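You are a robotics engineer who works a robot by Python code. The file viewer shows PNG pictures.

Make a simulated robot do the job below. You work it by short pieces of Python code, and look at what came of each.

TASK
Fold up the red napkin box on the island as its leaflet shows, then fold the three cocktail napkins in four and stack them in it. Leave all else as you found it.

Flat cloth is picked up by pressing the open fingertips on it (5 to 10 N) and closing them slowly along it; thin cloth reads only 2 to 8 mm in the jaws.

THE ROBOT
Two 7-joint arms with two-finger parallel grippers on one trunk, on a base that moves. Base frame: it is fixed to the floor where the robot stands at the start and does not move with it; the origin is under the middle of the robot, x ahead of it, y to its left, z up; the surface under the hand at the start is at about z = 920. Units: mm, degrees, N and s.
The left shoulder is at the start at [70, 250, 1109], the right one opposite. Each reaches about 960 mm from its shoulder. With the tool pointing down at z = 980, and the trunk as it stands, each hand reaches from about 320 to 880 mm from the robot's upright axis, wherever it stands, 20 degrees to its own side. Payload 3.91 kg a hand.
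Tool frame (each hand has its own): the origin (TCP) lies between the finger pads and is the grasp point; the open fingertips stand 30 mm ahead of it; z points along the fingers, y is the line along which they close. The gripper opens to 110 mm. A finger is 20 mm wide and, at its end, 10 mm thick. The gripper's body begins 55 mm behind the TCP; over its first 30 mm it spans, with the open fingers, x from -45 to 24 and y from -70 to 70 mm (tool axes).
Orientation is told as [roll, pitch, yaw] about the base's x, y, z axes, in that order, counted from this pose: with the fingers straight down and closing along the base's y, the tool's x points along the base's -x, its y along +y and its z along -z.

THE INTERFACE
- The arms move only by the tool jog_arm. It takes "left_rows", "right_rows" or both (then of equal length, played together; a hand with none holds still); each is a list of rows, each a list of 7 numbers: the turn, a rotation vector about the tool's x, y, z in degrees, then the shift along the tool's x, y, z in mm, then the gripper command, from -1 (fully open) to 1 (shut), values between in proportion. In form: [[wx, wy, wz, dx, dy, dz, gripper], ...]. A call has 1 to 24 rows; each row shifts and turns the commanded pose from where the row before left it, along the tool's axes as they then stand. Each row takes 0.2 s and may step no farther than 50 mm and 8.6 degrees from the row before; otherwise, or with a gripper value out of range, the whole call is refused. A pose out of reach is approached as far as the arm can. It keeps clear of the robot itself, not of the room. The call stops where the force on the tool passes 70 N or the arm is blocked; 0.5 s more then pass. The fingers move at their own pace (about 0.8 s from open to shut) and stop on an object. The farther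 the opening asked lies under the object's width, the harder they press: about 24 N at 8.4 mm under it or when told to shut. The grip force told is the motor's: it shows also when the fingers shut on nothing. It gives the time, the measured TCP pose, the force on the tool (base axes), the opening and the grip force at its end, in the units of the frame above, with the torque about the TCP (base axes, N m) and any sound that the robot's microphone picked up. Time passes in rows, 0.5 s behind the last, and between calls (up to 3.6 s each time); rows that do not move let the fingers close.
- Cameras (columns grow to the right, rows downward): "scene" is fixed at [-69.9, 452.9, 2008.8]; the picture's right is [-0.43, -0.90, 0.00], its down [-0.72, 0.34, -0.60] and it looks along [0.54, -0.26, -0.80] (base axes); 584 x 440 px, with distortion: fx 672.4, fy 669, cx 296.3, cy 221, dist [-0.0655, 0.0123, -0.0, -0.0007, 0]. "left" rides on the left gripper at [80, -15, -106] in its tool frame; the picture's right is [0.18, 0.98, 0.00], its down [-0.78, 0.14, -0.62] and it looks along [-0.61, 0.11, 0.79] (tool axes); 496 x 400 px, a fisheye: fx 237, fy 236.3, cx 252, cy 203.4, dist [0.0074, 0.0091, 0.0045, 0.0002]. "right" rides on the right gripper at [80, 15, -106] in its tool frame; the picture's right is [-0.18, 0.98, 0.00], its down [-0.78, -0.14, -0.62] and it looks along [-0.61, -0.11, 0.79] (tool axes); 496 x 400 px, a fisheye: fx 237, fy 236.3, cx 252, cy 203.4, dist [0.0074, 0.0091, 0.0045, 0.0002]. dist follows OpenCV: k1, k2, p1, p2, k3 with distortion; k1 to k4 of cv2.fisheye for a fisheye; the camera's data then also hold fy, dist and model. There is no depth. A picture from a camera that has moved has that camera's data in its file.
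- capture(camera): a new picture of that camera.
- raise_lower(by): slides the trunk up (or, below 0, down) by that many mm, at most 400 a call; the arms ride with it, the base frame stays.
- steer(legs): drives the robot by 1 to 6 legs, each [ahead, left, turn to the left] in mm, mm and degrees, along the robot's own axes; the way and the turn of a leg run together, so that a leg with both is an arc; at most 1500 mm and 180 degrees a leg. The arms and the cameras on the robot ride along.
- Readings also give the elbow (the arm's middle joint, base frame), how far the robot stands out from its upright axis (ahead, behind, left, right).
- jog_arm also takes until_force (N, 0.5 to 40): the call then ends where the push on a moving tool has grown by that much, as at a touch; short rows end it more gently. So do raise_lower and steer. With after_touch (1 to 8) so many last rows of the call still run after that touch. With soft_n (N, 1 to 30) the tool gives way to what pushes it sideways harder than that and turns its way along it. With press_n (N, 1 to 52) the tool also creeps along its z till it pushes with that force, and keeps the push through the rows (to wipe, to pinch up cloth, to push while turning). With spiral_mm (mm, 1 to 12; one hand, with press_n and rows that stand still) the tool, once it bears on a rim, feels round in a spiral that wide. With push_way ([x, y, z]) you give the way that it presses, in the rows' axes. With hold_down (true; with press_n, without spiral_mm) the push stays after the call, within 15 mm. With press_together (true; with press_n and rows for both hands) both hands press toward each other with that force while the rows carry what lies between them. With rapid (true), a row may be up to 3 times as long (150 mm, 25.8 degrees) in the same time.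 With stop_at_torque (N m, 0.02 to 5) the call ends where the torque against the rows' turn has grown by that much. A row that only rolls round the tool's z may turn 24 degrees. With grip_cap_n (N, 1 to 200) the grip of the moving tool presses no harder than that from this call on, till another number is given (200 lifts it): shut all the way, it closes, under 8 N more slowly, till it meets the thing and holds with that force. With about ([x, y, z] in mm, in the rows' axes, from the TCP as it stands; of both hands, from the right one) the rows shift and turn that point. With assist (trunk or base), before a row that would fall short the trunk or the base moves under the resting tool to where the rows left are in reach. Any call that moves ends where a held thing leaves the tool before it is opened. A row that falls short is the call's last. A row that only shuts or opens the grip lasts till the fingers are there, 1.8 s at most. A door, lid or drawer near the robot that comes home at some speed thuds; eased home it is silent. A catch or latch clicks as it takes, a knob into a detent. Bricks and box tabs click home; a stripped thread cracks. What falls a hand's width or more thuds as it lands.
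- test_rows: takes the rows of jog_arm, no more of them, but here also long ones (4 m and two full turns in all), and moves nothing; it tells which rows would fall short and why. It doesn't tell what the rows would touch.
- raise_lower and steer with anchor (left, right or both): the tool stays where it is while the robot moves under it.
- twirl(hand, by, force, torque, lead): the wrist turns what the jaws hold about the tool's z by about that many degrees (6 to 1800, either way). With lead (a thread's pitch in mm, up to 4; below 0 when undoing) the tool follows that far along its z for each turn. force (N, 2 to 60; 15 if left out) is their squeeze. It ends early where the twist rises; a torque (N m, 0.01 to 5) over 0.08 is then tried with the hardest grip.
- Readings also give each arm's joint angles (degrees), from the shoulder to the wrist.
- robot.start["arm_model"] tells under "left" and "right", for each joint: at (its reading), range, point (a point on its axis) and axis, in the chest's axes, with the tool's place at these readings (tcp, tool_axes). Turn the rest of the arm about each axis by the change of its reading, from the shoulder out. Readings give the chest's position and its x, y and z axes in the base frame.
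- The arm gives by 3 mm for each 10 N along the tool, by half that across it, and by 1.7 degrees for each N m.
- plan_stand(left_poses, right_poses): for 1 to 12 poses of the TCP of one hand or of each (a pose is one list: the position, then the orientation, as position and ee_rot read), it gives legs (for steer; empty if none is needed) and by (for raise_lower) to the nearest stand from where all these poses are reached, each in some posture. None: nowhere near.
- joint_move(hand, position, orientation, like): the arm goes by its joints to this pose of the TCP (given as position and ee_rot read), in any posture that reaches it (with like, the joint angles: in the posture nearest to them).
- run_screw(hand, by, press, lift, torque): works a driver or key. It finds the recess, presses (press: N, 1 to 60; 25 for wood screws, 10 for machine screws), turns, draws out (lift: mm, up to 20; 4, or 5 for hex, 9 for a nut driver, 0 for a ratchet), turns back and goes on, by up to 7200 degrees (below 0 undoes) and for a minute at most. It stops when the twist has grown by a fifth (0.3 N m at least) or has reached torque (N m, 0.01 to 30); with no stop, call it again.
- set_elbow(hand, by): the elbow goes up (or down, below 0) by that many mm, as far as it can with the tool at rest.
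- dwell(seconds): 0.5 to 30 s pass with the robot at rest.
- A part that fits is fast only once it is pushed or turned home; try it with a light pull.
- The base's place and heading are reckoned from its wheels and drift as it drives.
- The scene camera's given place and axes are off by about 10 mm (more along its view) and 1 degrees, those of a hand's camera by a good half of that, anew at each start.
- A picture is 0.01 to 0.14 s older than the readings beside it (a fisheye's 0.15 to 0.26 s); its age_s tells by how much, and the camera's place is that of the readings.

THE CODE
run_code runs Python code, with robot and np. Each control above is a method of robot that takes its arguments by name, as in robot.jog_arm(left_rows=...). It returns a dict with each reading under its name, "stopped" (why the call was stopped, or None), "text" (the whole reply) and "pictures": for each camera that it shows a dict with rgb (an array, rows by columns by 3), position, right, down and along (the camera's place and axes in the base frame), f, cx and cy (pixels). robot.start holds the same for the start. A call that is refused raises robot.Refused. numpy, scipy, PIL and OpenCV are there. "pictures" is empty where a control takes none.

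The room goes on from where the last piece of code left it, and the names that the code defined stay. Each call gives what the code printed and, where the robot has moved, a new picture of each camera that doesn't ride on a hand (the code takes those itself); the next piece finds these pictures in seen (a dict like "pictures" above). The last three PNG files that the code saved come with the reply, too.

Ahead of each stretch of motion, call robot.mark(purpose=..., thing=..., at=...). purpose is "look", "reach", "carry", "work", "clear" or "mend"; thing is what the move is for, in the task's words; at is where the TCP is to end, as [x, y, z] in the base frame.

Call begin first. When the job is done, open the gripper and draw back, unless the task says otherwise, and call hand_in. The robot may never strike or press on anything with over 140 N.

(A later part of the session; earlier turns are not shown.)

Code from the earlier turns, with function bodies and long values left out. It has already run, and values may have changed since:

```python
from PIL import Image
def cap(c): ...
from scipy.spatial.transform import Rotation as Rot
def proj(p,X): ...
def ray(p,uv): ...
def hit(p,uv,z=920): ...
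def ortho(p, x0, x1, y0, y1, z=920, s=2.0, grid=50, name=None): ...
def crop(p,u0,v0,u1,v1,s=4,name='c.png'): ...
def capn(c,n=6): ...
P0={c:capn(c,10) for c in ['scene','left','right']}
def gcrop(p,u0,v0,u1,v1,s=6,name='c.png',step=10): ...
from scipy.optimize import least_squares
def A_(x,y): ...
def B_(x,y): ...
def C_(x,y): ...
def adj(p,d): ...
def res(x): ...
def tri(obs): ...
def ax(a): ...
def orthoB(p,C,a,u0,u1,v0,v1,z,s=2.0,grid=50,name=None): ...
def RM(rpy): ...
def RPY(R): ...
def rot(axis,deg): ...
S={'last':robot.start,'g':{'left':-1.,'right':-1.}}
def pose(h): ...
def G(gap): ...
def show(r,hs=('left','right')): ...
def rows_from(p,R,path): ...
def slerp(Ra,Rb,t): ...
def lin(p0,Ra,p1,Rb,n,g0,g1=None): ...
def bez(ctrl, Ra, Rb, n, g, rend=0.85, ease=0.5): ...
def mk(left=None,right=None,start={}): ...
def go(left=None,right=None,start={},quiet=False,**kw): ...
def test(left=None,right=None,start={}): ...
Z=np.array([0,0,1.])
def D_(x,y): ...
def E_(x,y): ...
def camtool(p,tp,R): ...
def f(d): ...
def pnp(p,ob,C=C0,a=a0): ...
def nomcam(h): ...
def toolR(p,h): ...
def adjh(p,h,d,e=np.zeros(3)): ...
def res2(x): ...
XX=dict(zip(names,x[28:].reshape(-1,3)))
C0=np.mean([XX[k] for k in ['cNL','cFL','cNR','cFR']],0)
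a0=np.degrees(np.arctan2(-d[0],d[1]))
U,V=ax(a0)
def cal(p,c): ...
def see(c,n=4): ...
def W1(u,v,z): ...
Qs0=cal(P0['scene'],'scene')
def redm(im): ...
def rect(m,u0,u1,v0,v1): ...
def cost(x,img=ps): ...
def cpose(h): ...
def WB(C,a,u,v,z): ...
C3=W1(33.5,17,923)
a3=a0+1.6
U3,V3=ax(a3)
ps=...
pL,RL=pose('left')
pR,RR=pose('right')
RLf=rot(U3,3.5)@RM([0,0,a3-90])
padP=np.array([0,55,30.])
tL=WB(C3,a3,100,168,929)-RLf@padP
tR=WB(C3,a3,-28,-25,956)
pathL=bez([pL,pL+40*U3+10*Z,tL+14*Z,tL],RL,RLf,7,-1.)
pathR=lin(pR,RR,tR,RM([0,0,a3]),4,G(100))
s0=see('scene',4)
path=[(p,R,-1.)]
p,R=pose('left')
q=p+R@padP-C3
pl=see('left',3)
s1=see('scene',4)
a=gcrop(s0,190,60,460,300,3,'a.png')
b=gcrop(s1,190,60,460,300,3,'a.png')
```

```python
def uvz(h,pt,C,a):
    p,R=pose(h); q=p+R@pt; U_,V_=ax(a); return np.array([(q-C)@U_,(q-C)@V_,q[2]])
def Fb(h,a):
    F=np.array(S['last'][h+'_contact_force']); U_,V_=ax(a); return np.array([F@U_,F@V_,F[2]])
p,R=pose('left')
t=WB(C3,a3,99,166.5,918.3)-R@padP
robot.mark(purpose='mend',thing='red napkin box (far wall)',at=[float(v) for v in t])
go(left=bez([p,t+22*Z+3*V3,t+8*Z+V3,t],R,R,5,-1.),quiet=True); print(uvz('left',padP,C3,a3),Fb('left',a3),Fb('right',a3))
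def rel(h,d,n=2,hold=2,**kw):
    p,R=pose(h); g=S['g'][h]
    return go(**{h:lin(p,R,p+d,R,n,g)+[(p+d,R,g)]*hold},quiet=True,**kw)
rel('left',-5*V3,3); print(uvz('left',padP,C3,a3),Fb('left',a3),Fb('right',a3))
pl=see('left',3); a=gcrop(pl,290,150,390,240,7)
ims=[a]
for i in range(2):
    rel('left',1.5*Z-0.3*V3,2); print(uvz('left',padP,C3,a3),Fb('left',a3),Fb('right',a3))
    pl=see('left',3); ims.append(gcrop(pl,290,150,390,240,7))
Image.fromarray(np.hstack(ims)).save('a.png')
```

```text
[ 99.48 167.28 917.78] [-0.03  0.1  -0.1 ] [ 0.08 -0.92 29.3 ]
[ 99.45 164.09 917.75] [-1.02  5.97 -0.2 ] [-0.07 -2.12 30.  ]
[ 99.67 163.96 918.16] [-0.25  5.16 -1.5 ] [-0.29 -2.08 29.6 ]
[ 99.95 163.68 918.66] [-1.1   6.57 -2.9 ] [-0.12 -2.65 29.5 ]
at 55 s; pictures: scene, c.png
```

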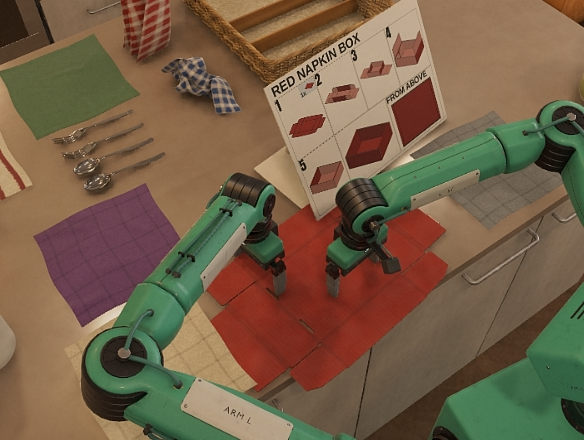

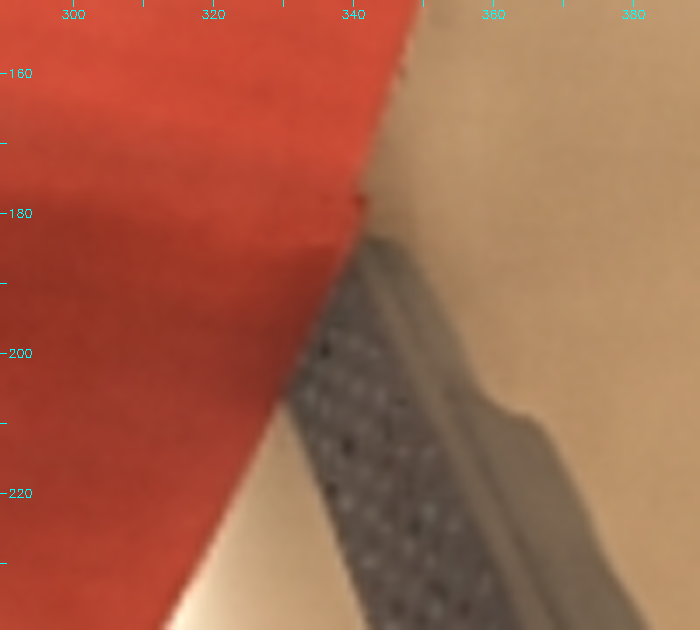

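```python
p,R=pose('right')
go(right=[(p,R,G(100))]*4,press_n=50,hold_down=True,quiet=True)
robot.mark(purpose='work',thing='red napkin box (far wall)',at=[float(v) for v in pose('left')[0]+8*Z])
rel('left',-2.5*V3,2); print(uvz('left',padP,C3,a3),Fb('left',a3),Fb('right',a3))
s0=see('scene',4); pl0=see('left',3)
for i in range(4):
    rel('left',2*Z-0.2*V3,2); print(uvz('left',padP,C3,a3),Fb('left',a3),Fb('right',a3))
    if Fb('left',a3)[1]<4: break
pl=see('left',3); s1=see('scene',4)
Image.fromarray(np.hstack([gcrop(pl0,240,20,420,260,4),gcrop(pl,240,20,420,260,4)])).save('l.png')
a=gcrop(s0,190,60,460,300,3,'c.png'); b=gcrop(s1,190,60,460,300,3,'c.png'); Image.fromarray(np.hstack([a,b])).save('c.png')
```

```text
[ 99.75 163.24 919.23] [-0.06 14.65 -3.2 ] [-2.49 -4.44 50.1 ]
[100.22 162.88 920.76] [ 1.12 13.23 -4.9 ] [-2.74 -4.31 49.7 ]
[100.33 162.69 922.36] [ 1.3  12.97 -4.9 ] [-2.59 -4.79 49.4 ]
[100.39 162.5  924.26] [ 1.12 13.23 -4.8 ] [-2.56 -4.88 49.3 ]
[100.38 161.81 926.26] [ 1.15 13.45 -5.  ] [-2.53 -4.98 49.4 ]
at 61 s; pictures: scene, l.png, c.png
```

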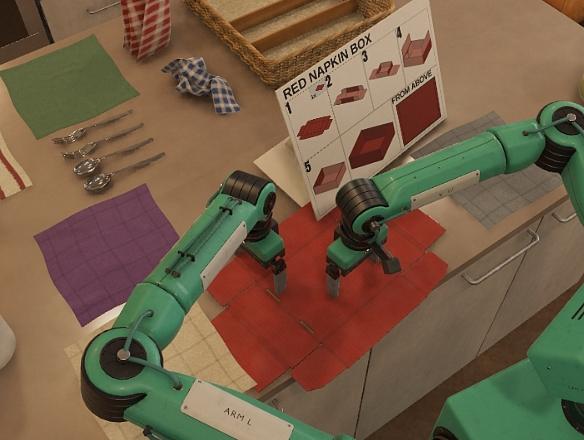

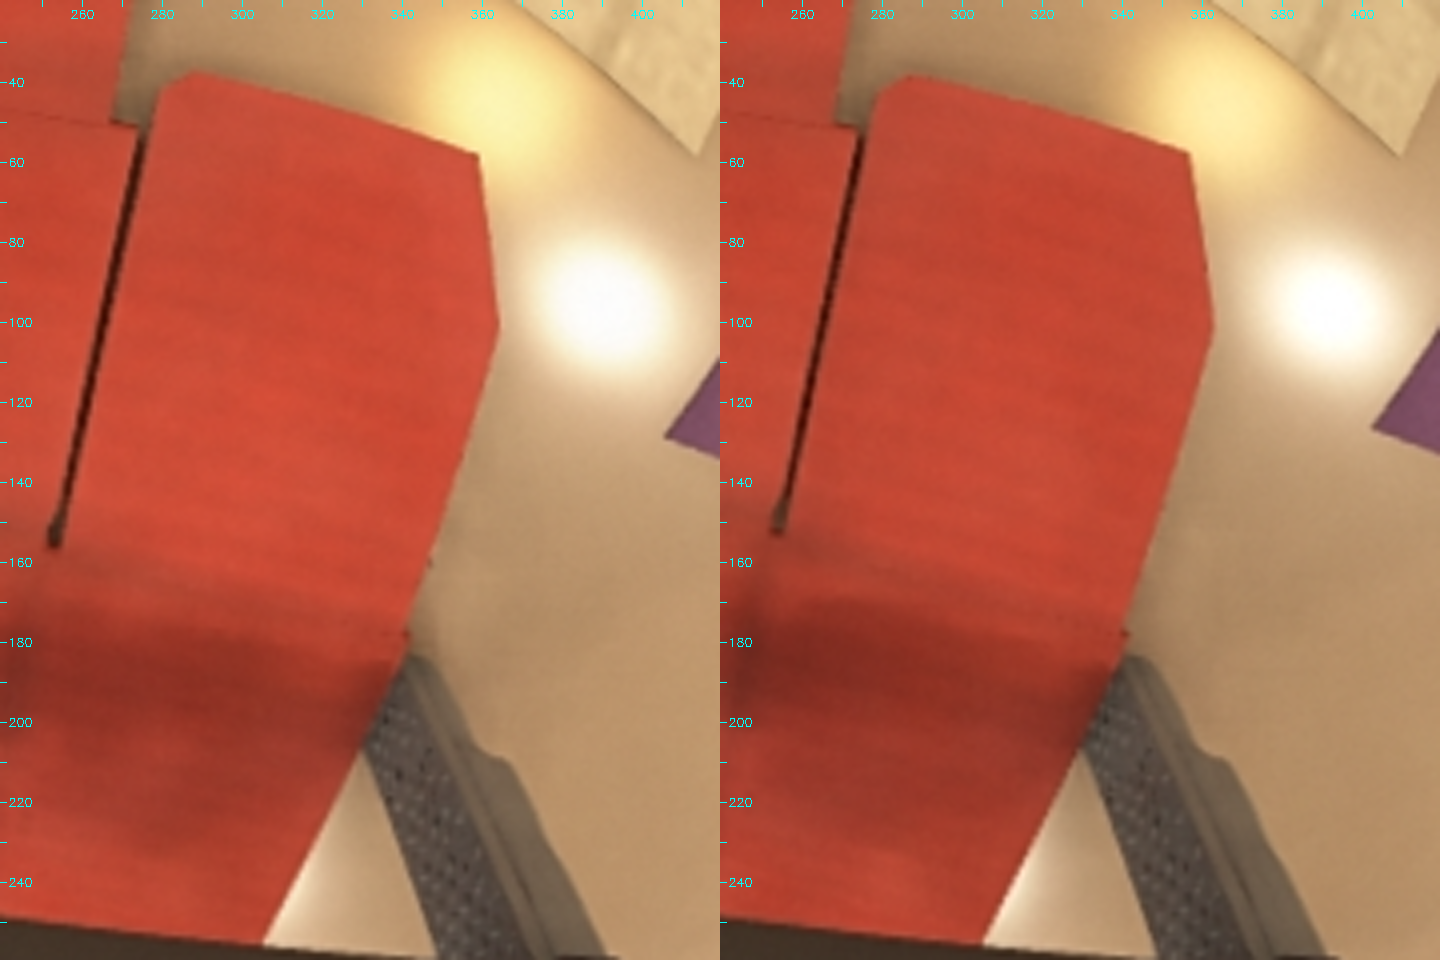

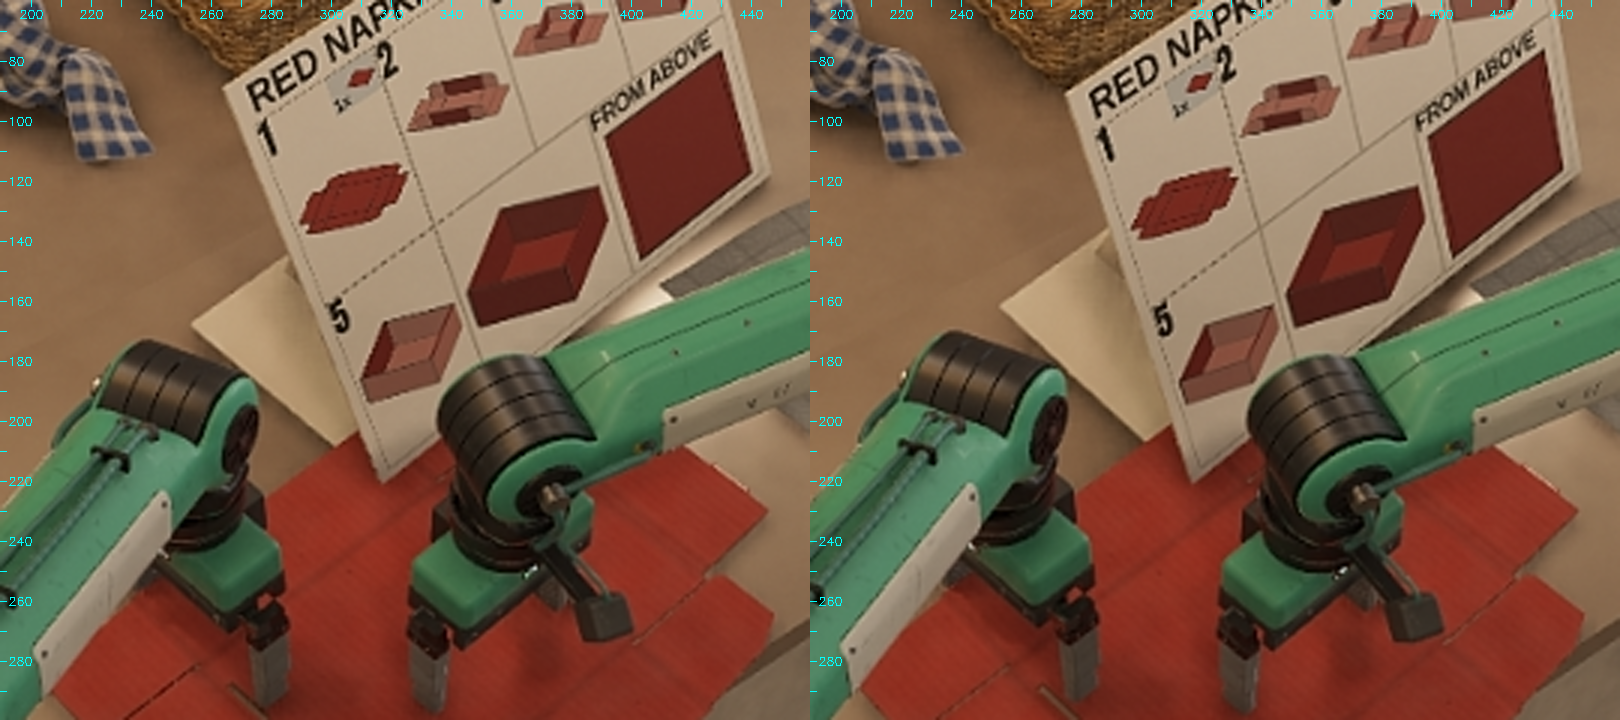

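```python
s1=see('scene',10)
# card model in the start frame
top=tri([(Qs0,(727/3-.33,245/3-.33)),(cal(P0['left'],'left'),(120/2.5-.3,880/2.5-.3)),(cal(P0['right'],'right'),(1081/2.5-.3,901/2.5-.3))])
bl=XX['leaf']; d=top-bl; print('top',d@U,d@V,d[2],np.degrees(np.arctan2(d@V,d[2])),np.linalg.norm(d))
up=(d-(d@U)*U); up/=np.linalg.norm(up)
aa,bb=np.meshgrid(np.arange(-6,412,1.5),np.arange(20,262,1.5))
Xc=(bl-aa[...,None]*U+bb[...,None]*up).reshape(-1,3)
keep=~((bb.ravel()<70)&(aa.ravel()>60)&(aa.ravel()<330))
Xc=Xc[keep]
from scipy.ndimage import map_coordinates,gaussian_filter
def gimg(p,sg): 
    g=p['rgb'].astype(float)[...,1]; g=np.log(g+20); return gaussian_filter(g,sg)-gaussian_filter(g,8)
def samp(g,p,X):
    uv=proj(p,X); return map_coordinates(g,[uv[:,1],uv[:,0]],order=1,mode='nearest'),(uv[:,1]>3)
def leafT(x,X):
    R=rot(Z,x[3]+1e-9)@rot(U,x[4]+1e-9)@rot(V,x[5]+1e-9)
    return (X-bl)@R.T+bl+x[0]*U+x[1]*V+x[2]*Z
def leafpose(p,x0):
    x=np.array(x0,float)
    for sg in (3,1.5,0.8):
        g0=gimg(Qs0,sg); g=gimg(p,sg); t,ok=samp(g0,Qs0,Xc)
        def f(x):
            v,ok2=samp(g,p,leafT(x,Xc)); return (v-t)*ok*ok2
        s=least_squares(f,x,loss='soft_l1',f_scale=.05,jac=lambda x:np.stack([(f(x+e)-f(x-e))/(2*e.sum()) for e in np.diag([.3,.3,.3,.05,.05,.05])],1)); x=s.x
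    return x,np.sqrt(np.mean(s.fun**2))
print('flat t41',leafpose(ps,[-26,-32,0,1.6,0,0]))
print('1mm',leafpose(s0,[-26,-32,0,1.6,-1.5,0]))
print('now',leafpose(s1,[-26,-34,2,1.6,-6,0]))
```

```text
top -3.5769615512742337 159.92286521193816 252.58046866077916 32.34019541761768 298.9732607114454
flat t41 (array([-26.04, -31.35,  -0.45,   2.87,  -0.23,  -0.03]), np.float64(0.02554202577437157))
1mm (array([-26.49, -30.95,  -2.8 ,   3.41,  -3.2 ,  -0.48]), np.float64(0.032470402562045336))
now (array([-27.8 , -30.2 ,  -3.69,   3.59,  -9.7 ,  -0.78]), np.float64(0.04261906015387667))
at 61 s; pictures: none, as the robot has not moved
```

```python
AM=robot.start['arm_model']
def fk(h,q,chest=None):
    m=AM[h]; R=np.eye(3); t=np.zeros(3); P_=[]
    for i in range(7):
        a=np.array(m['axis'][i]); a=a/np.linalg.norm(a); p=np.array(m['point'][i])
        P_.append(R@p+t)
        Ri=Rot.from_rotvec(a*np.radians(q[i]-m['at'][i])).as_matrix()
        t=R@(p-Ri@p)+t; R=R@Ri
    r=S['last']; c=np.array(r['chest position']) if chest is None else chest[0]; A=np.array(r['chest axes']).T if chest is None else chest[1]
    return c+A@(R@np.array(m['tcp'])+t),A@R@np.array(m['tool_axes']).T,[c+A@p for p in P_]
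for h in ('left','right'):
    p,R,_=fk(h,S['last'][h+'_joint angles']); print(p-pose(h)[0],np.degrees(Rot.from_matrix(R.T@pose(h)[1]).magnitude()))
def ik(h,p,R,q0,chest=None):
    lo,hi=np.array(AM[h]['range']).T
    def f(q):
        pp,RR_,_=fk(h,q,chest); return np.r_[pp-p,300*Rot.from_matrix(RR_.T@R).as_rotvec(),0.02*(q-q0)]
    s=least_squares(f,np.clip(q0,lo+1,hi-1),bounds=(lo,hi)); return s.x,np.linalg.norm(s.fun[:6])
aL=a0+3.2; UL,VL=ax(aL); blL=bl-26.5*U-31.3*V; upL=0.535*VL+0.845*Z; upL/=np.linalg.norm(upL); nb=np.cross(UL,upL)
for b in (120,160):
  for tilt in (0,20):
    for sgn in (1,-1):
        z=np.cos(np.radians(tilt))*UL-np.sin(np.radians(tilt))*upL; y=sgn*nb; x=np.cross(y,z); Rg=np.stack([x,y,z],1)
        pg=blL-(410-12)*UL+b*upL+1.5*nb
        q,e=ik('right',pg,Rg,np.array(S['last']['right_joint angles']))
        r=robot.plan_stand(right_poses=[[float(v) for v in list(pg)+list(RPY(Rg))],[float(v) for v in list(pg-50*z)+list(RPY(Rg))],[float(v) for v in list(pg+80*Z)+list(RPY(Rg))]])
        print(b,tilt,sgn,pg,q.round(),round(e,1),r['text'])
```

```text
[-3.38 -0.76  3.08] 0.3359852854827066
[-3.18 -1.08  2.11] 0.26160713977439076
120 0 1 [ 838.09 -275.27 1025.51] [ 83.  17. -65.   6. -26. 113. -63.] 78.0 legs: [[150.0, -150.0, 0.0], [0.0, 0.0, 30.0]]
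by: 0.0
120 0 -1 [ 838.09 -275.27 1025.51] [  59.    7.   22.   62.  -83.  115. -172.] 233.1 legs: [[150.0, -150.0, 0.0], [0.0, 0.0, 30.0]]
by: 0.0
120 20 1 [ 838.09 -275.27 1025.51] [  90.   17. -113.   10.   -1.  115.  -73.] 97.4 legs: [[150.0, -150.0, 0.0], [0.0, 0.0, 30.0]]
by: 0.0
120 20 -1 [ 838.09 -275.27 1025.51] [  60.   14.    3.   63.  -74.  115. -172.] 267.2 legs: [[150.0, -150.0, 0.0], [0.0, 0.0, 30.0]]
by: 0.0
160 0 1 [ 858.34 -268.34 1059.3 ] [ 85.  17. -65.   6. -26. 111. -60.] 91.2 legs: [[150.0, -150.0, 0.0], [0.0, 0.0, 30.0]]
by: 0.0
160 0 -1 [ 858.34 -268.34 1059.3 ] [  63.    6.   22.   59.  -85.  115. -172.] 234.6 legs: [[150.0, -150.0, 0.0], [0.0, 0.0, 30.0]]
by: 0.0
160 20 1 [ 858.34 -268.34 1059.3 ] [  92.   16. -111.    8.   -1.  115.  -70.] 112.8 legs: [[150.0, -225.0, 0.0], [0.0, 0.0, 30.0]]
by: 0.0
160 20 -1 [ 858.34 -268.34 1059.3 ] [  64.   13.    3.   59.  -76.  115. -172.] 268.9 legs: [[150.0, -225.0, 0.0], [0.0, 0.0, 30.0]]
by: 0.0
at 61 s; pictures: scene
```

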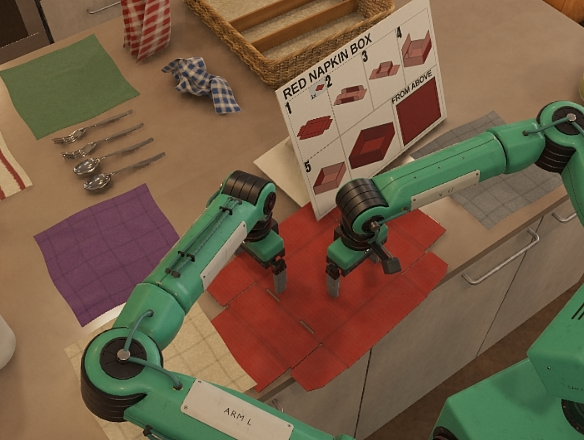

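```python
def leafpose2(p,x0,hv=85.6,hz=922.5,show_=False):
    def T(x,X):
        w=C0-90*U+111*V; w[2]=922
        X=(X-w)@rot(V,x[4]+1e-9).T+w
        hh=C0+hv*V; hh[2]=hz
        X=(X-hh)@rot(U,x[3]+1e-9).T+hh
        return (X-C0)@rot(Z,x[2]+1e-9).T+C0+x[0]*U+x[1]*V
    x=np.array(x0,float)
    for sg in (3,1.5,0.8):
        g0=gimg(Qs0,sg); g=gimg(p,sg); t,ok=samp(g0,Qs0,Xc)
        def f(x):
            v,ok2=samp(g,p,T(x,Xc)); return (v-t)*ok*ok2
        s=least_squares(f,x,loss='soft_l1',f_scale=.05,jac=lambda x:np.stack([(f(x+e)-f(x-e))/(2*e.sum()) for e in np.diag([.3,.3,.05,.05,.05])],1)); x=s.x
    return x,np.sqrt(np.mean(s.fun**2))
print('flat t41',leafpose2(ps,[-30,-34,2.8,0,0]))
print('1mm',leafpose2(s0,[-30,-34,3,-3,0]))
print('now',leafpose2(s1,[-30,-34,3,-9,0]))
a=gcrop(ps,400,80,470,160,10,'a.png'); b=gcrop(s1,400,80,470,160,10,'a.png'); Image.fromarray(np.hstack([a,b])).save('a.png')
pl=see('left',6); pr=see('right',6)
orthoB(pl,C3,a3,0,220,40,200,923,s=6,grid=10,name='b.png')
orthoB(pr,C3,a3,-260,200,-170,140,923,s=3,name='c.png')
```

```text
flat t41 (array([-31.33, -35.32,   2.89,  -0.23,  -0.01]), np.float64(0.02561351054328162))
1mm (array([-30.58, -38.15,   3.56,  -3.18,  -0.28]), np.float64(0.03452462464034272))
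now (array([-29.51, -39.71,   3.81,  -9.71,  -0.43]), np.float64(0.04794253489544661))
at 61 s; pictures: a.png, b.png, c.png
```

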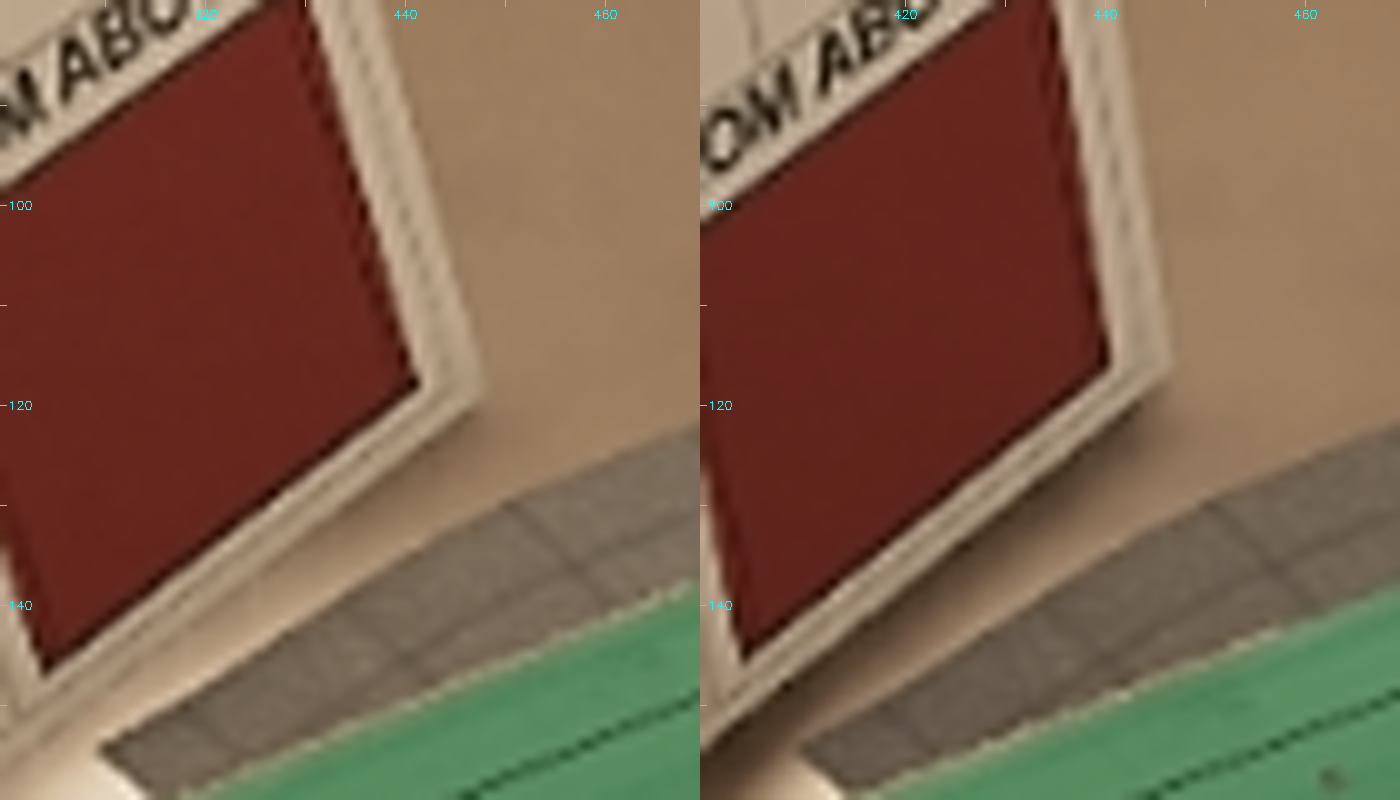

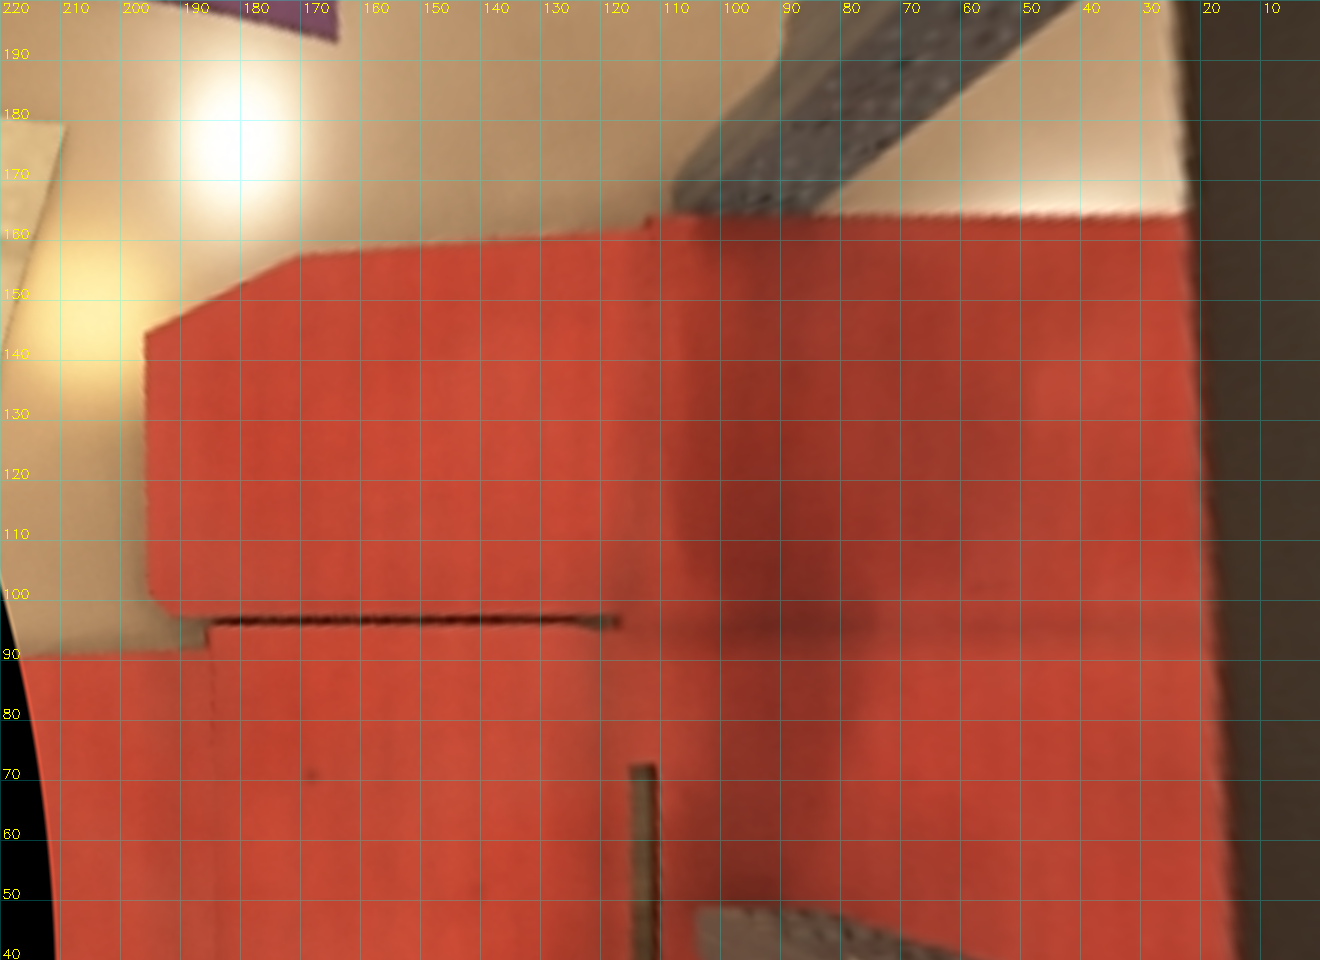

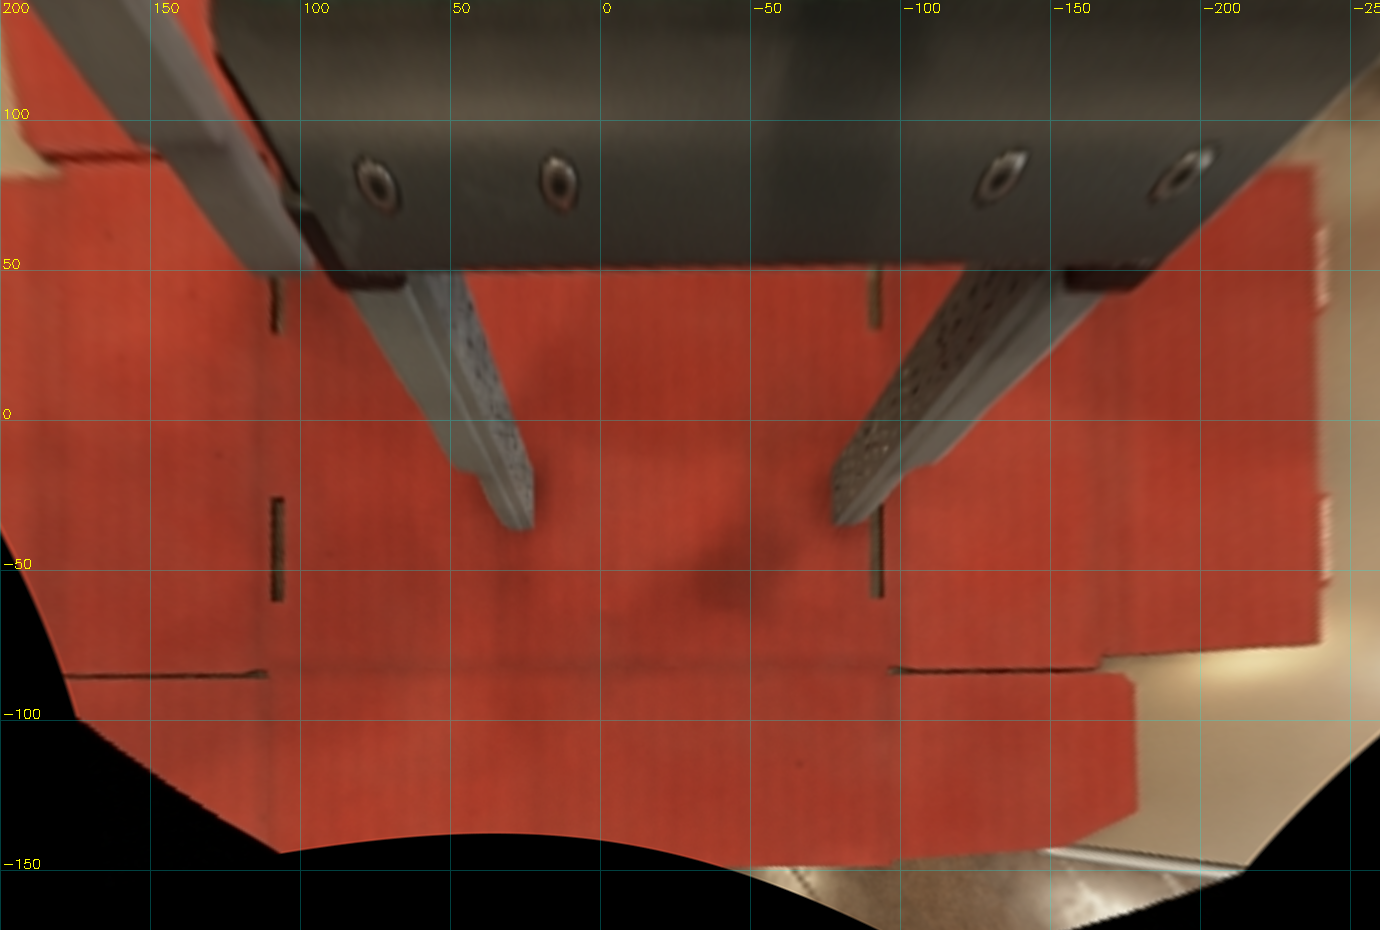

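```python
ims=[gcrop(p_,245,80,335,225,8,'a.png',step=5) for p_ in (ps,s1)]
Image.fromarray(np.hstack(ims)).save('a.png')
def TT(X,x,hv=85.6,hz=922.5):
    hh=C0+hv*V; hh[2]=hz
    X=(X-hh)@rot(U,x[3]+1e-9).T+hh
    return (X-C0)@rot(Z,x[2]+1e-9).T+C0+x[0]*U+x[1]*V
foot=hit(Qs0,(719/3-.33,496/3-.33),922)[0]
wl=C0+0*U+152.3*V
X=np.array([foot,top,bl])
for x_ in ([-31.3,-35.3,2.9,0],[-30,-37,3.5,-7.1],[-29.5,-39.7,3.8,-9.6]):
    print(x_,((proj(s1,TT(X,x_))-[245,80]+.5)*8).round().tolist())
```

```text
[-31.3, -35.3, 2.9, 0] [[81.0, 721.0], [112.0, 45.0], [580.0, 1131.0]]
[-30, -37, 3.5, -7.1] [[69.0, 668.0], [198.0, 56.0], [577.0, 1133.0]]
[-29.5, -39.7, 3.8, -9.6] [[70.0, 656.0], [237.0, 69.0], [581.0, 1139.0]]
at 61 s; pictures: a.png
```

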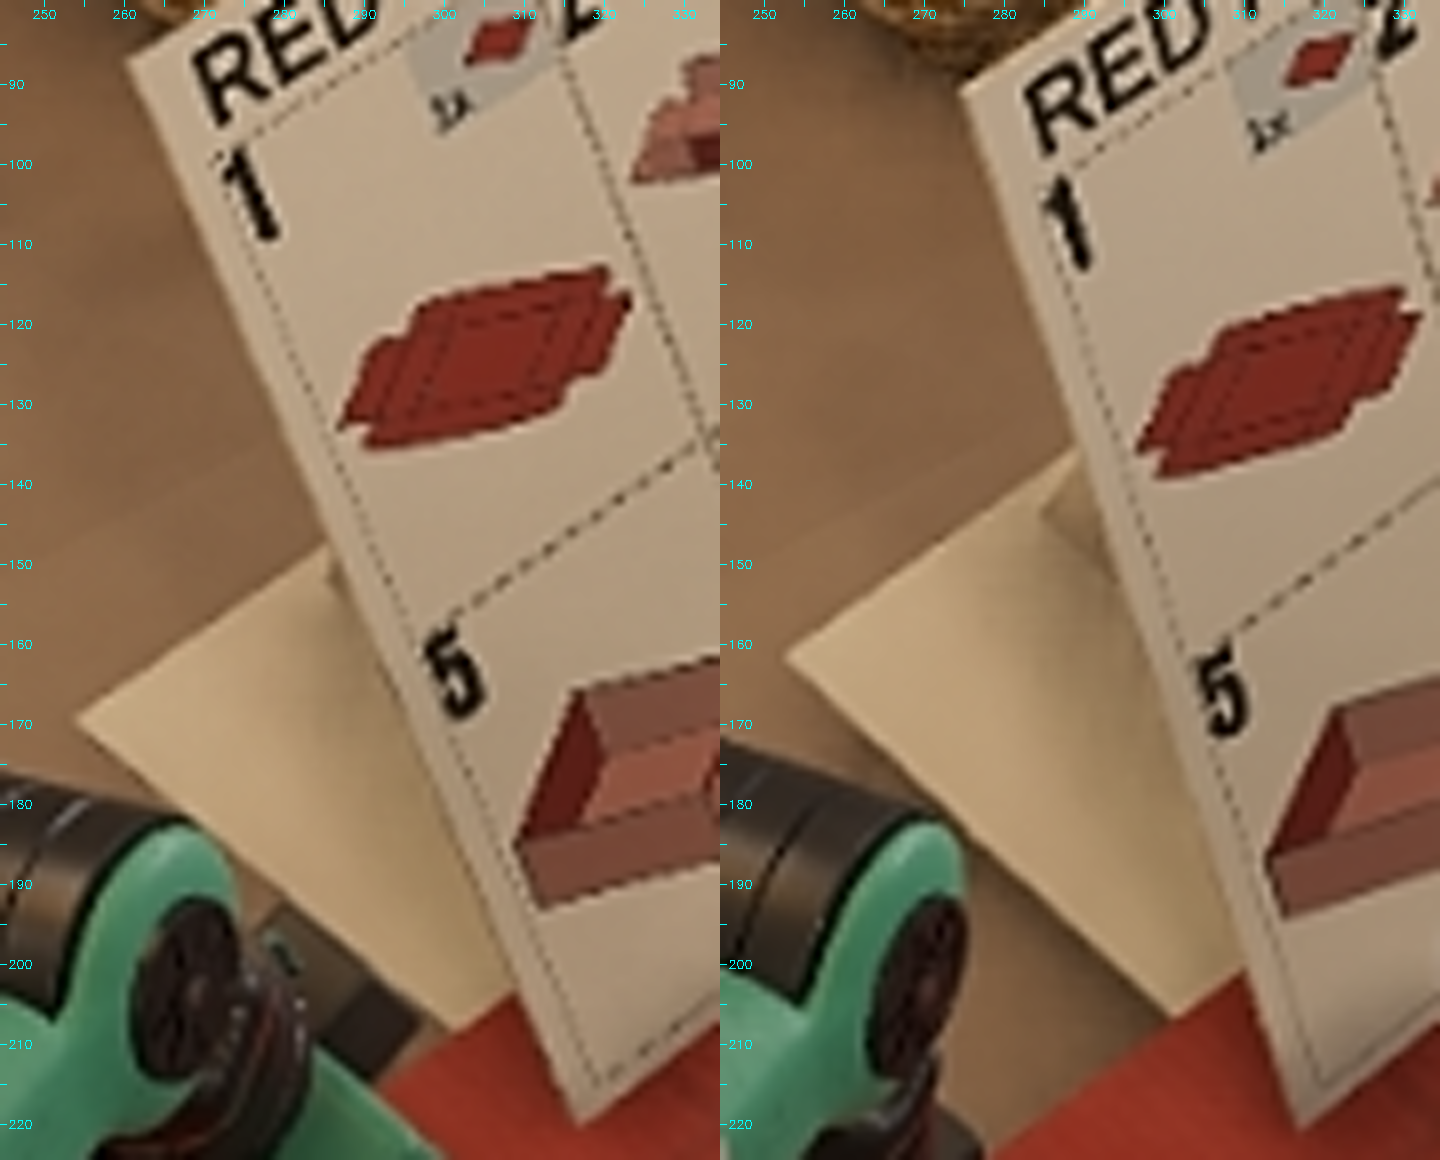

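```python
print(S['last']['right_position'],S['last']['right_contact_force'])
pL,RL=cpose('left')
robot.mark(purpose='clear',thing='red napkin box (far wall)',at=[float(v) for v in pL-10*Z+8*V3])
t=WB(C3,a3,100,161.5,918.6)-RL@padP
go(left=lin(pL,RL,t,RL,4,-1.)+lin(t,RL,t+7*V3+1*Z,RL,2,-1.),start={'left':(pL,RL)})
ps=see('scene',6); xl=leafpose2(ps,[-30,-38,3.5,0,0]); print(xl)
x_=xl[0]; C4=C0+x_[0]*U+x_[1]*V; a4=a0+x_[2]; U4,V4=ax(a4)
print('C4',C4,a4,(C4-C3)@U3,(C4-C3)@V3)
pr=see('right',3); pl=see('left',3)
orthoB(pr,C4,a4,-260,200,-170,140,923,s=3,name='c.png')
orthoB(pl,C4,a4,0,220,40,200,923,s=4,grid=10,name='b.png')
```

```text
[501.0, 75.8, 951.9] [-4.0, -3.9, 49.4]
t 62.8 stopped: None
  left p [596.3, 238.7, 953.6] rpy [-3.3, -0.2, -72.8] F [0.1, 0.1, 0.0] M [0.0, 0.02, 0.0] gap 110.1 gf 0.3 
     q [108.4, 43.7, -110.7, 97.8, 105.3, -81.8, -22.6] elb [358.9, 512.9, 1199.0]
  right p [500.8, 75.8, 952.1] rpy [0.0, -0.4, 18.1] F [-1.8, -2.1, 48.4] M [-0.25, 0.12, 0.25] gap 99.8 gf 0.0 
     q [99.8, 8.9, -96.1, 97.3, -81.3, 84.2, -110.6] elb [462.9, -292.1, 1175.9]
   left joints allow a turn about the tool's z of: [150.0, -200.0]
(array([-31.08, -38.99,   3.89,  -2.67,  -0.22]), np.float64(0.0335533400407694))
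C4 [514.75 114.68 923.21] 19.59567607584416 5.445945324552732 -0.8362609252543666
at 63 s; pictures: scene, c.png, b.png
```

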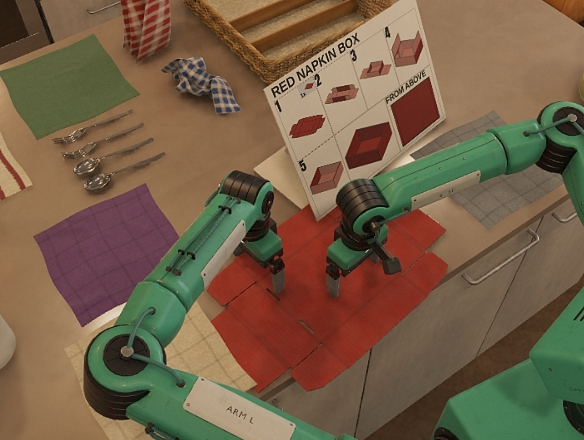

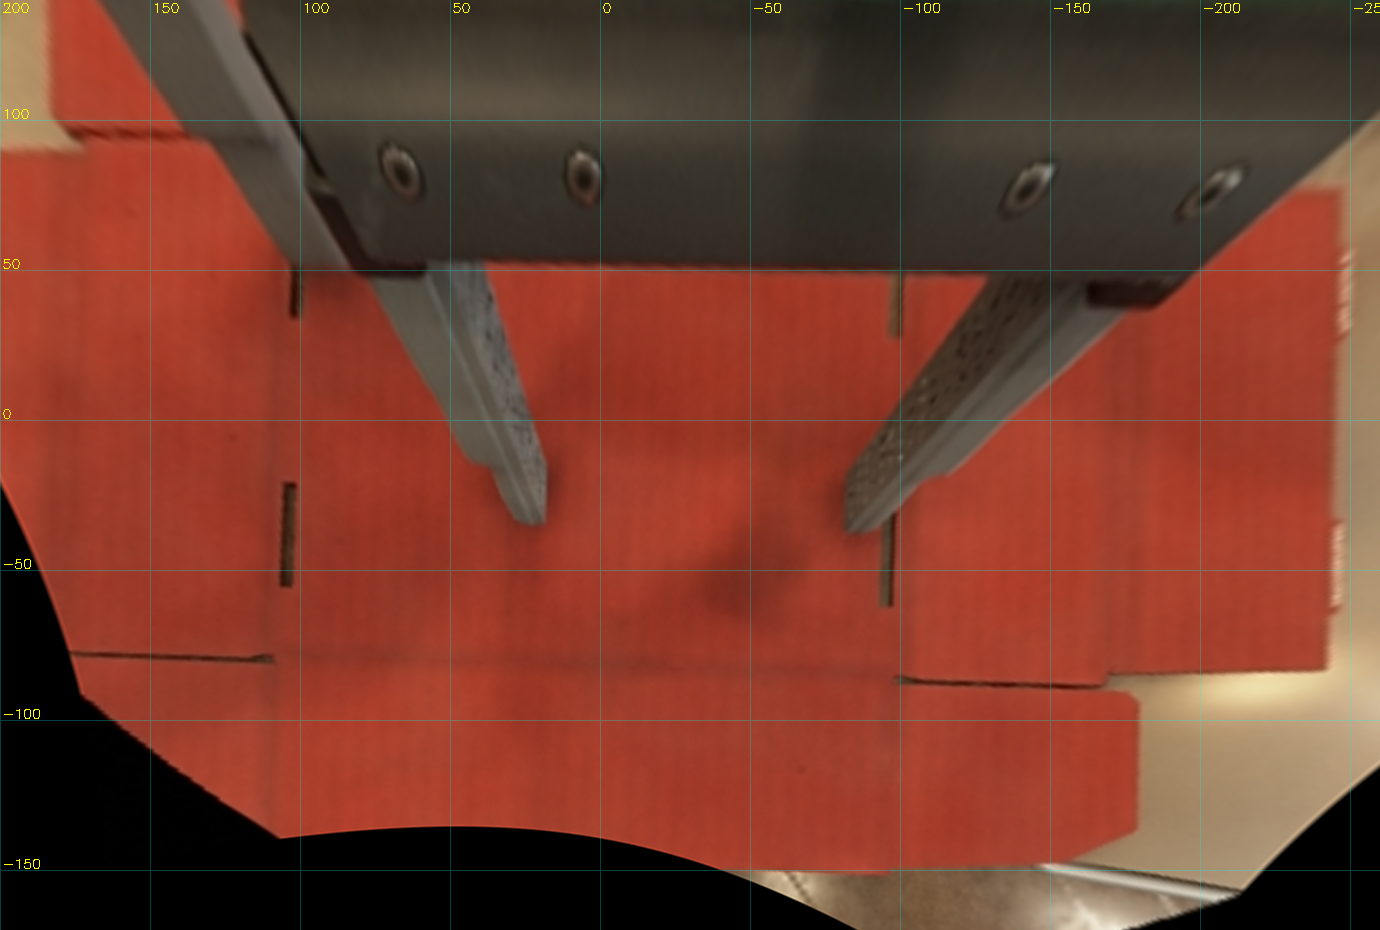

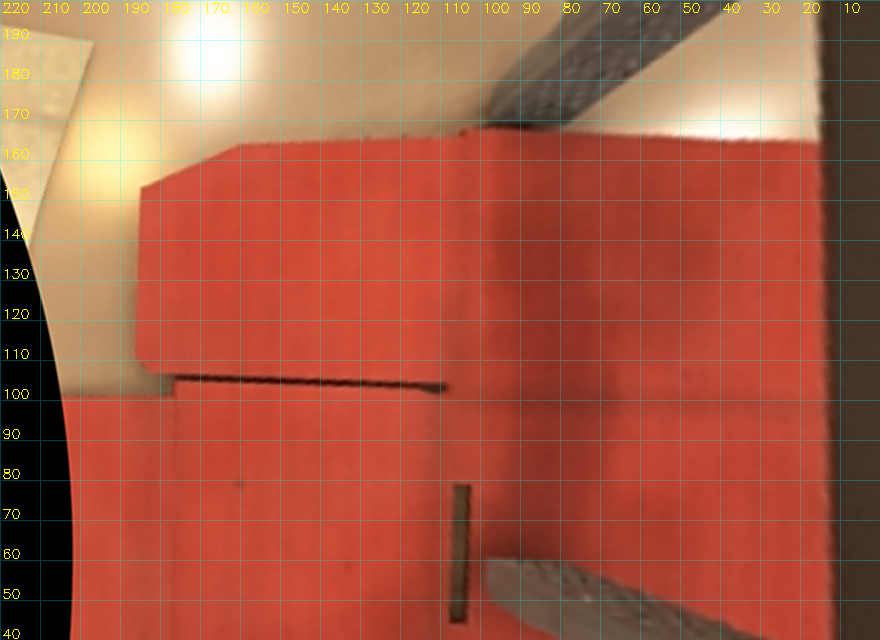

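```python
br=hit(Qs0,(1311/3-.33,368/3-.33),925)[0]; print((br-bl)@U,(br-bl)@V)
def toC4(X): return (X-C0)@rot(Z,a4-a0).T+C4
E=toC4(br+118*up); print('E',E)
RRe=rot(U4,-15)@rot(V4,8)@RM([0,0,a4+5]); print('left finger offset',RRe[:,1]@U4*110,RRe[:,1]@V4*110,RRe[2,1]*110)
padE=np.array([-2,-55,30.])
tR=E-16*U4-8*V4-RRe@padE
pR,RR=cpose('right'); pL,RL=pose('left')
pathR=bez([pR,pR+70*Z,pR+70*Z-200*U4+40*V4,tR-90*V4,tR],RR,RRe,15,lambda t:G(100) if t<.1 else -1.)
RLp=rot(V4,-25)@RM([0,0,17.6-90])
tL=WB(C4,a4,-48,150,934)-RLp@np.array([9,60,30.])
pathL=[(pL,RL,-1.)]*5+bez([pL,pL+25*Z+3*V4,tL+25*Z+20*U4,tL],RL,RLp,10,-1.)
robot.mark(purpose='mend',thing='leaflet',at=[float(v) for v in tR])
r=robot.test_rows(**mk(pathL,pathR,{'right':(pR,RR)})); print(r['text'])
if 'every row' in r['text']:
    go(pathL,pathR,start={'right':(pR,RR)})
    pl=see('left',4); pr=see('right',4)
    Image.fromarray(pl['rgb']).resize((1240,1000),Image.LANCZOS).save('l.png')
    Image.fromarray(pr['rgb']).resize((1240,1000),Image.LANCZOS).save('r.png')
```

```text
-414.9076286716614 -2.937294939402425
E [ 839.42 -288.45 1024.7 ]
left finger offset 108.51497797468947 -13.207651872698184 12.249795392669409
right hand would fall short: row 13, 14, 15 (row 13: joint 7 at its end (1 is at the shoulder); short by 10.0 mm and 0.0 degrees; another posture of the arm reaches the last pose; with assist the robot looks for a place from which the rows are in reach)
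at 63 s; pictures: scene
```

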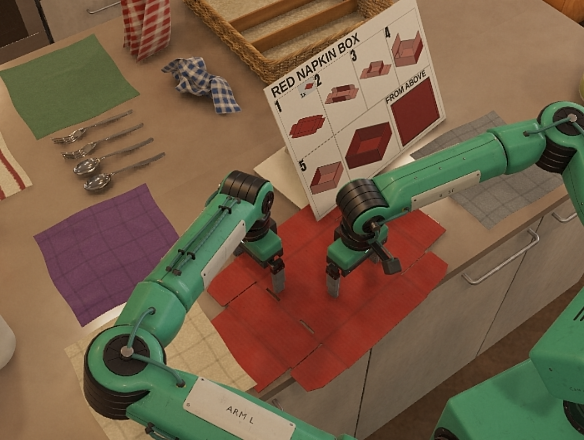

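```python
nf=-np.cross(U4,up@rot(Z,a4-a0).T)
for pit in (15,30,45,60):
  for rol,yw in ((8,5),(14,0),(20,-5),(8,0),(0,8)):
    Rr=rot(V4,rol+1e-6)@rot(Z,yw+1e-6)@rot(U4,-pit)@RM([0,0,a4])
    t=E-16*U4-8*V4-Rr@padE
    pth=bez([pR,pR+70*Z,pR+70*Z-200*U4+40*V4,t-90*V4,t],RR,Rr,15,-1.)
    pth+=lin(t,Rr,t+20*U4+8*V4+40*Z,Rr,2,-1.)
    r=robot.test_rows(**mk(None,pth,{'right':(pR,RR)}))
    q,e=ik('right',t,Rr,np.array([100,30,-98,60,-87,78,-150.]))
    print(pit,rol,yw,'clear',round(110*Rr[:,1]@nf,1),q.round(),r['text'][:110])
```

```text
15 8 5 clear 16.3 [  94.   31.  -77.   58.  -90.   88. -172.] right hand would fall short: row 14, 15 (row 14: joint 7 at its end (1 is at the shoulder); short by 25.0 mm a
15 14 0 clear 14.2 [  92.   28.  -70.   51.  -90.   91. -172.] right hand would fall short: row 14, 15 (row 14: joint 7 at its end (1 is at the shoulder); short by 9.0 mm an
15 20 -5 clear 11.9 [  92.   26.  -65.   43.  -90.   94. -172.] right hand would fall short: row 15 (row 15: joint 7 at its end (1 is at the shoulder); short by 15.0 mm and 0
15 8 0 clear 8.2 [  95.   28.  -77.   53.  -90.   88. -172.] right hand would fall short: row 15 (row 15: joint 7 at its end (1 is at the shoulder); short by 21.0 mm and 0
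15 0 8 clear 12.9 [  99.   32.  -87.   63.  -90.   84. -172.] right hand would fall short: row 13, 14, 15 (row 13: joint 7 at its end (1 is at the shoulder); short by 8.0 m
30 8 5 clear 16.3 [  92.   38.  -77.   68.  -90.   73. -172.] right hand would fall short: row 15 (row 15: joint 7 at its end (1 is at the shoulder); short by 12.0 mm and 0
30 14 0 clear 14.2 [  98.   37.  -87.   63.  -78.   68. -171.] every row is in reach
30 20 -5 clear 11.9 [  97.   36.  -85.   60.  -76.   70. -167.] every row is in reach
30 8 0 clear 8.2 [  99.   37.  -90.   66.  -83.   68. -169.] every row is in reach
30 0 8 clear 12.9 [  99.   39.  -89.   72.  -90.   68. -172.] right hand would fall short: row 14, 15 (row 14: joint 7 at its end (1 is at the shoulder); short by 3.0 mm an
45 8 5 clear 16.3 [  95.   46.  -88.   78.  -88.   50. -169.] every row is in reach
45 14 0 clear 14.2 [  95.   45.  -87.   77.  -86.   51. -162.] every row is in reach
45 20 -5 clear 11.9 [  95.   44.  -87.   75.  -85.   51. -157.] every row is in reach
45 8 0 clear 8.2 [  97.   45.  -90.   79.  -92.   51. -160.] every row is in reach
45 0 8 clear 12.9 [  97.   46.  -91.   80.  -92.   50. -171.] every row is in reach
60 8 5 clear 16.3 [  91.   51.  -89.   87. -100.   32. -159.] every row is in reach
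60 14 0 clear 14.2 [  92.   50.  -88.   86. -102.   34. -149.] every row is in reach
60 20 -5 clear 11.9 [  92.   49.  -87.   85. -104.   36. -140.] every row is in reach
60 8 0 clear 8.2 [  92.   50.  -89.   88. -110.   35. -147.] every row is in reach
60 0 8 clear 12.9 [  92.   51.  -90.   88. -103.   33. -164.] every row is in reach
at 63 s; pictures: scene
```

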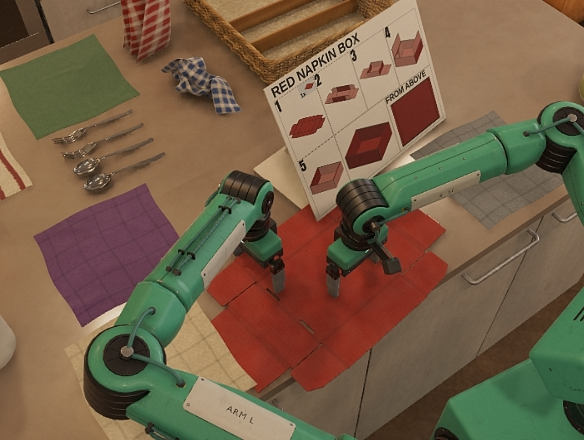

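```python
RRe=rot(V4,17)@rot(U4,-48)@RM([0,0,a4]); print('clear',110*RRe[:,1]@nf)
padE=np.array([0,-55,23.])
tR=E-16*U4+10*nf-RRe@padE
pathR=bez([pR,pR+70*Z,pR+90*Z-200*U4+20*V4,tR-80*V4+20*Z,tR],RR,RRe,15,lambda t:G(100) if t<.1 else -1.)
robot.mark(purpose='mend',thing='leaflet',at=[float(v) for v in tR])
r=robot.test_rows(**mk(pathL,pathR,{'right':(pR,RR)})); print(r['text'])
if 'every row' in r['text']:
    go(pathL,pathR,start={'right':(pR,RR)})
    pl=see('left',4); pr=see('right',4)
    Image.fromarray(pl['rgb']).resize((1240,1000),Image.LANCZOS).save('l.png')
    Image.fromarray(pr['rgb']).resize((1240,1000),Image.LANCZOS).save('r.png')
    orthoB(pl,C4,a4,-160,60,20,200,923,s=5,grid=10,name='b.png')
```

```text
clear 17.20431256217749
every row is in reach
t 66.9 stopped: None
  left p [613.4, 105.5, 963.2] rpy [0.6, -24.8, -72.6] F [0.8, 0.0, 0.0] M [0.06, 0.11, -0.08] gap 110.1 gf 0.1 
     q [103.2, 39.7, -103.4, 101.6, 104.1, -58.8, -14.0] elb [382.9, 491.0, 1178.0]
  right p [805.8, -266.9, 1052.8] rpy [24.1, -44.6, 1.9] F [0.4, 0.0, 0.7] M [-0.03, 0.09, 0.01] gap 109.9 gf 0.0 
     q [93.5, 46.3, -85.1, 78.1, -86.8, 48.2, -160.8] elb [360.0, -525.9, 1129.1]
   left joints allow a turn about the tool's z of: [160.0, -210.0] | right joints allow a turn about the tool's z of: [330.0, -10.0]
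at 67 s; pictures: scene, l.png, r.png, b.png
```

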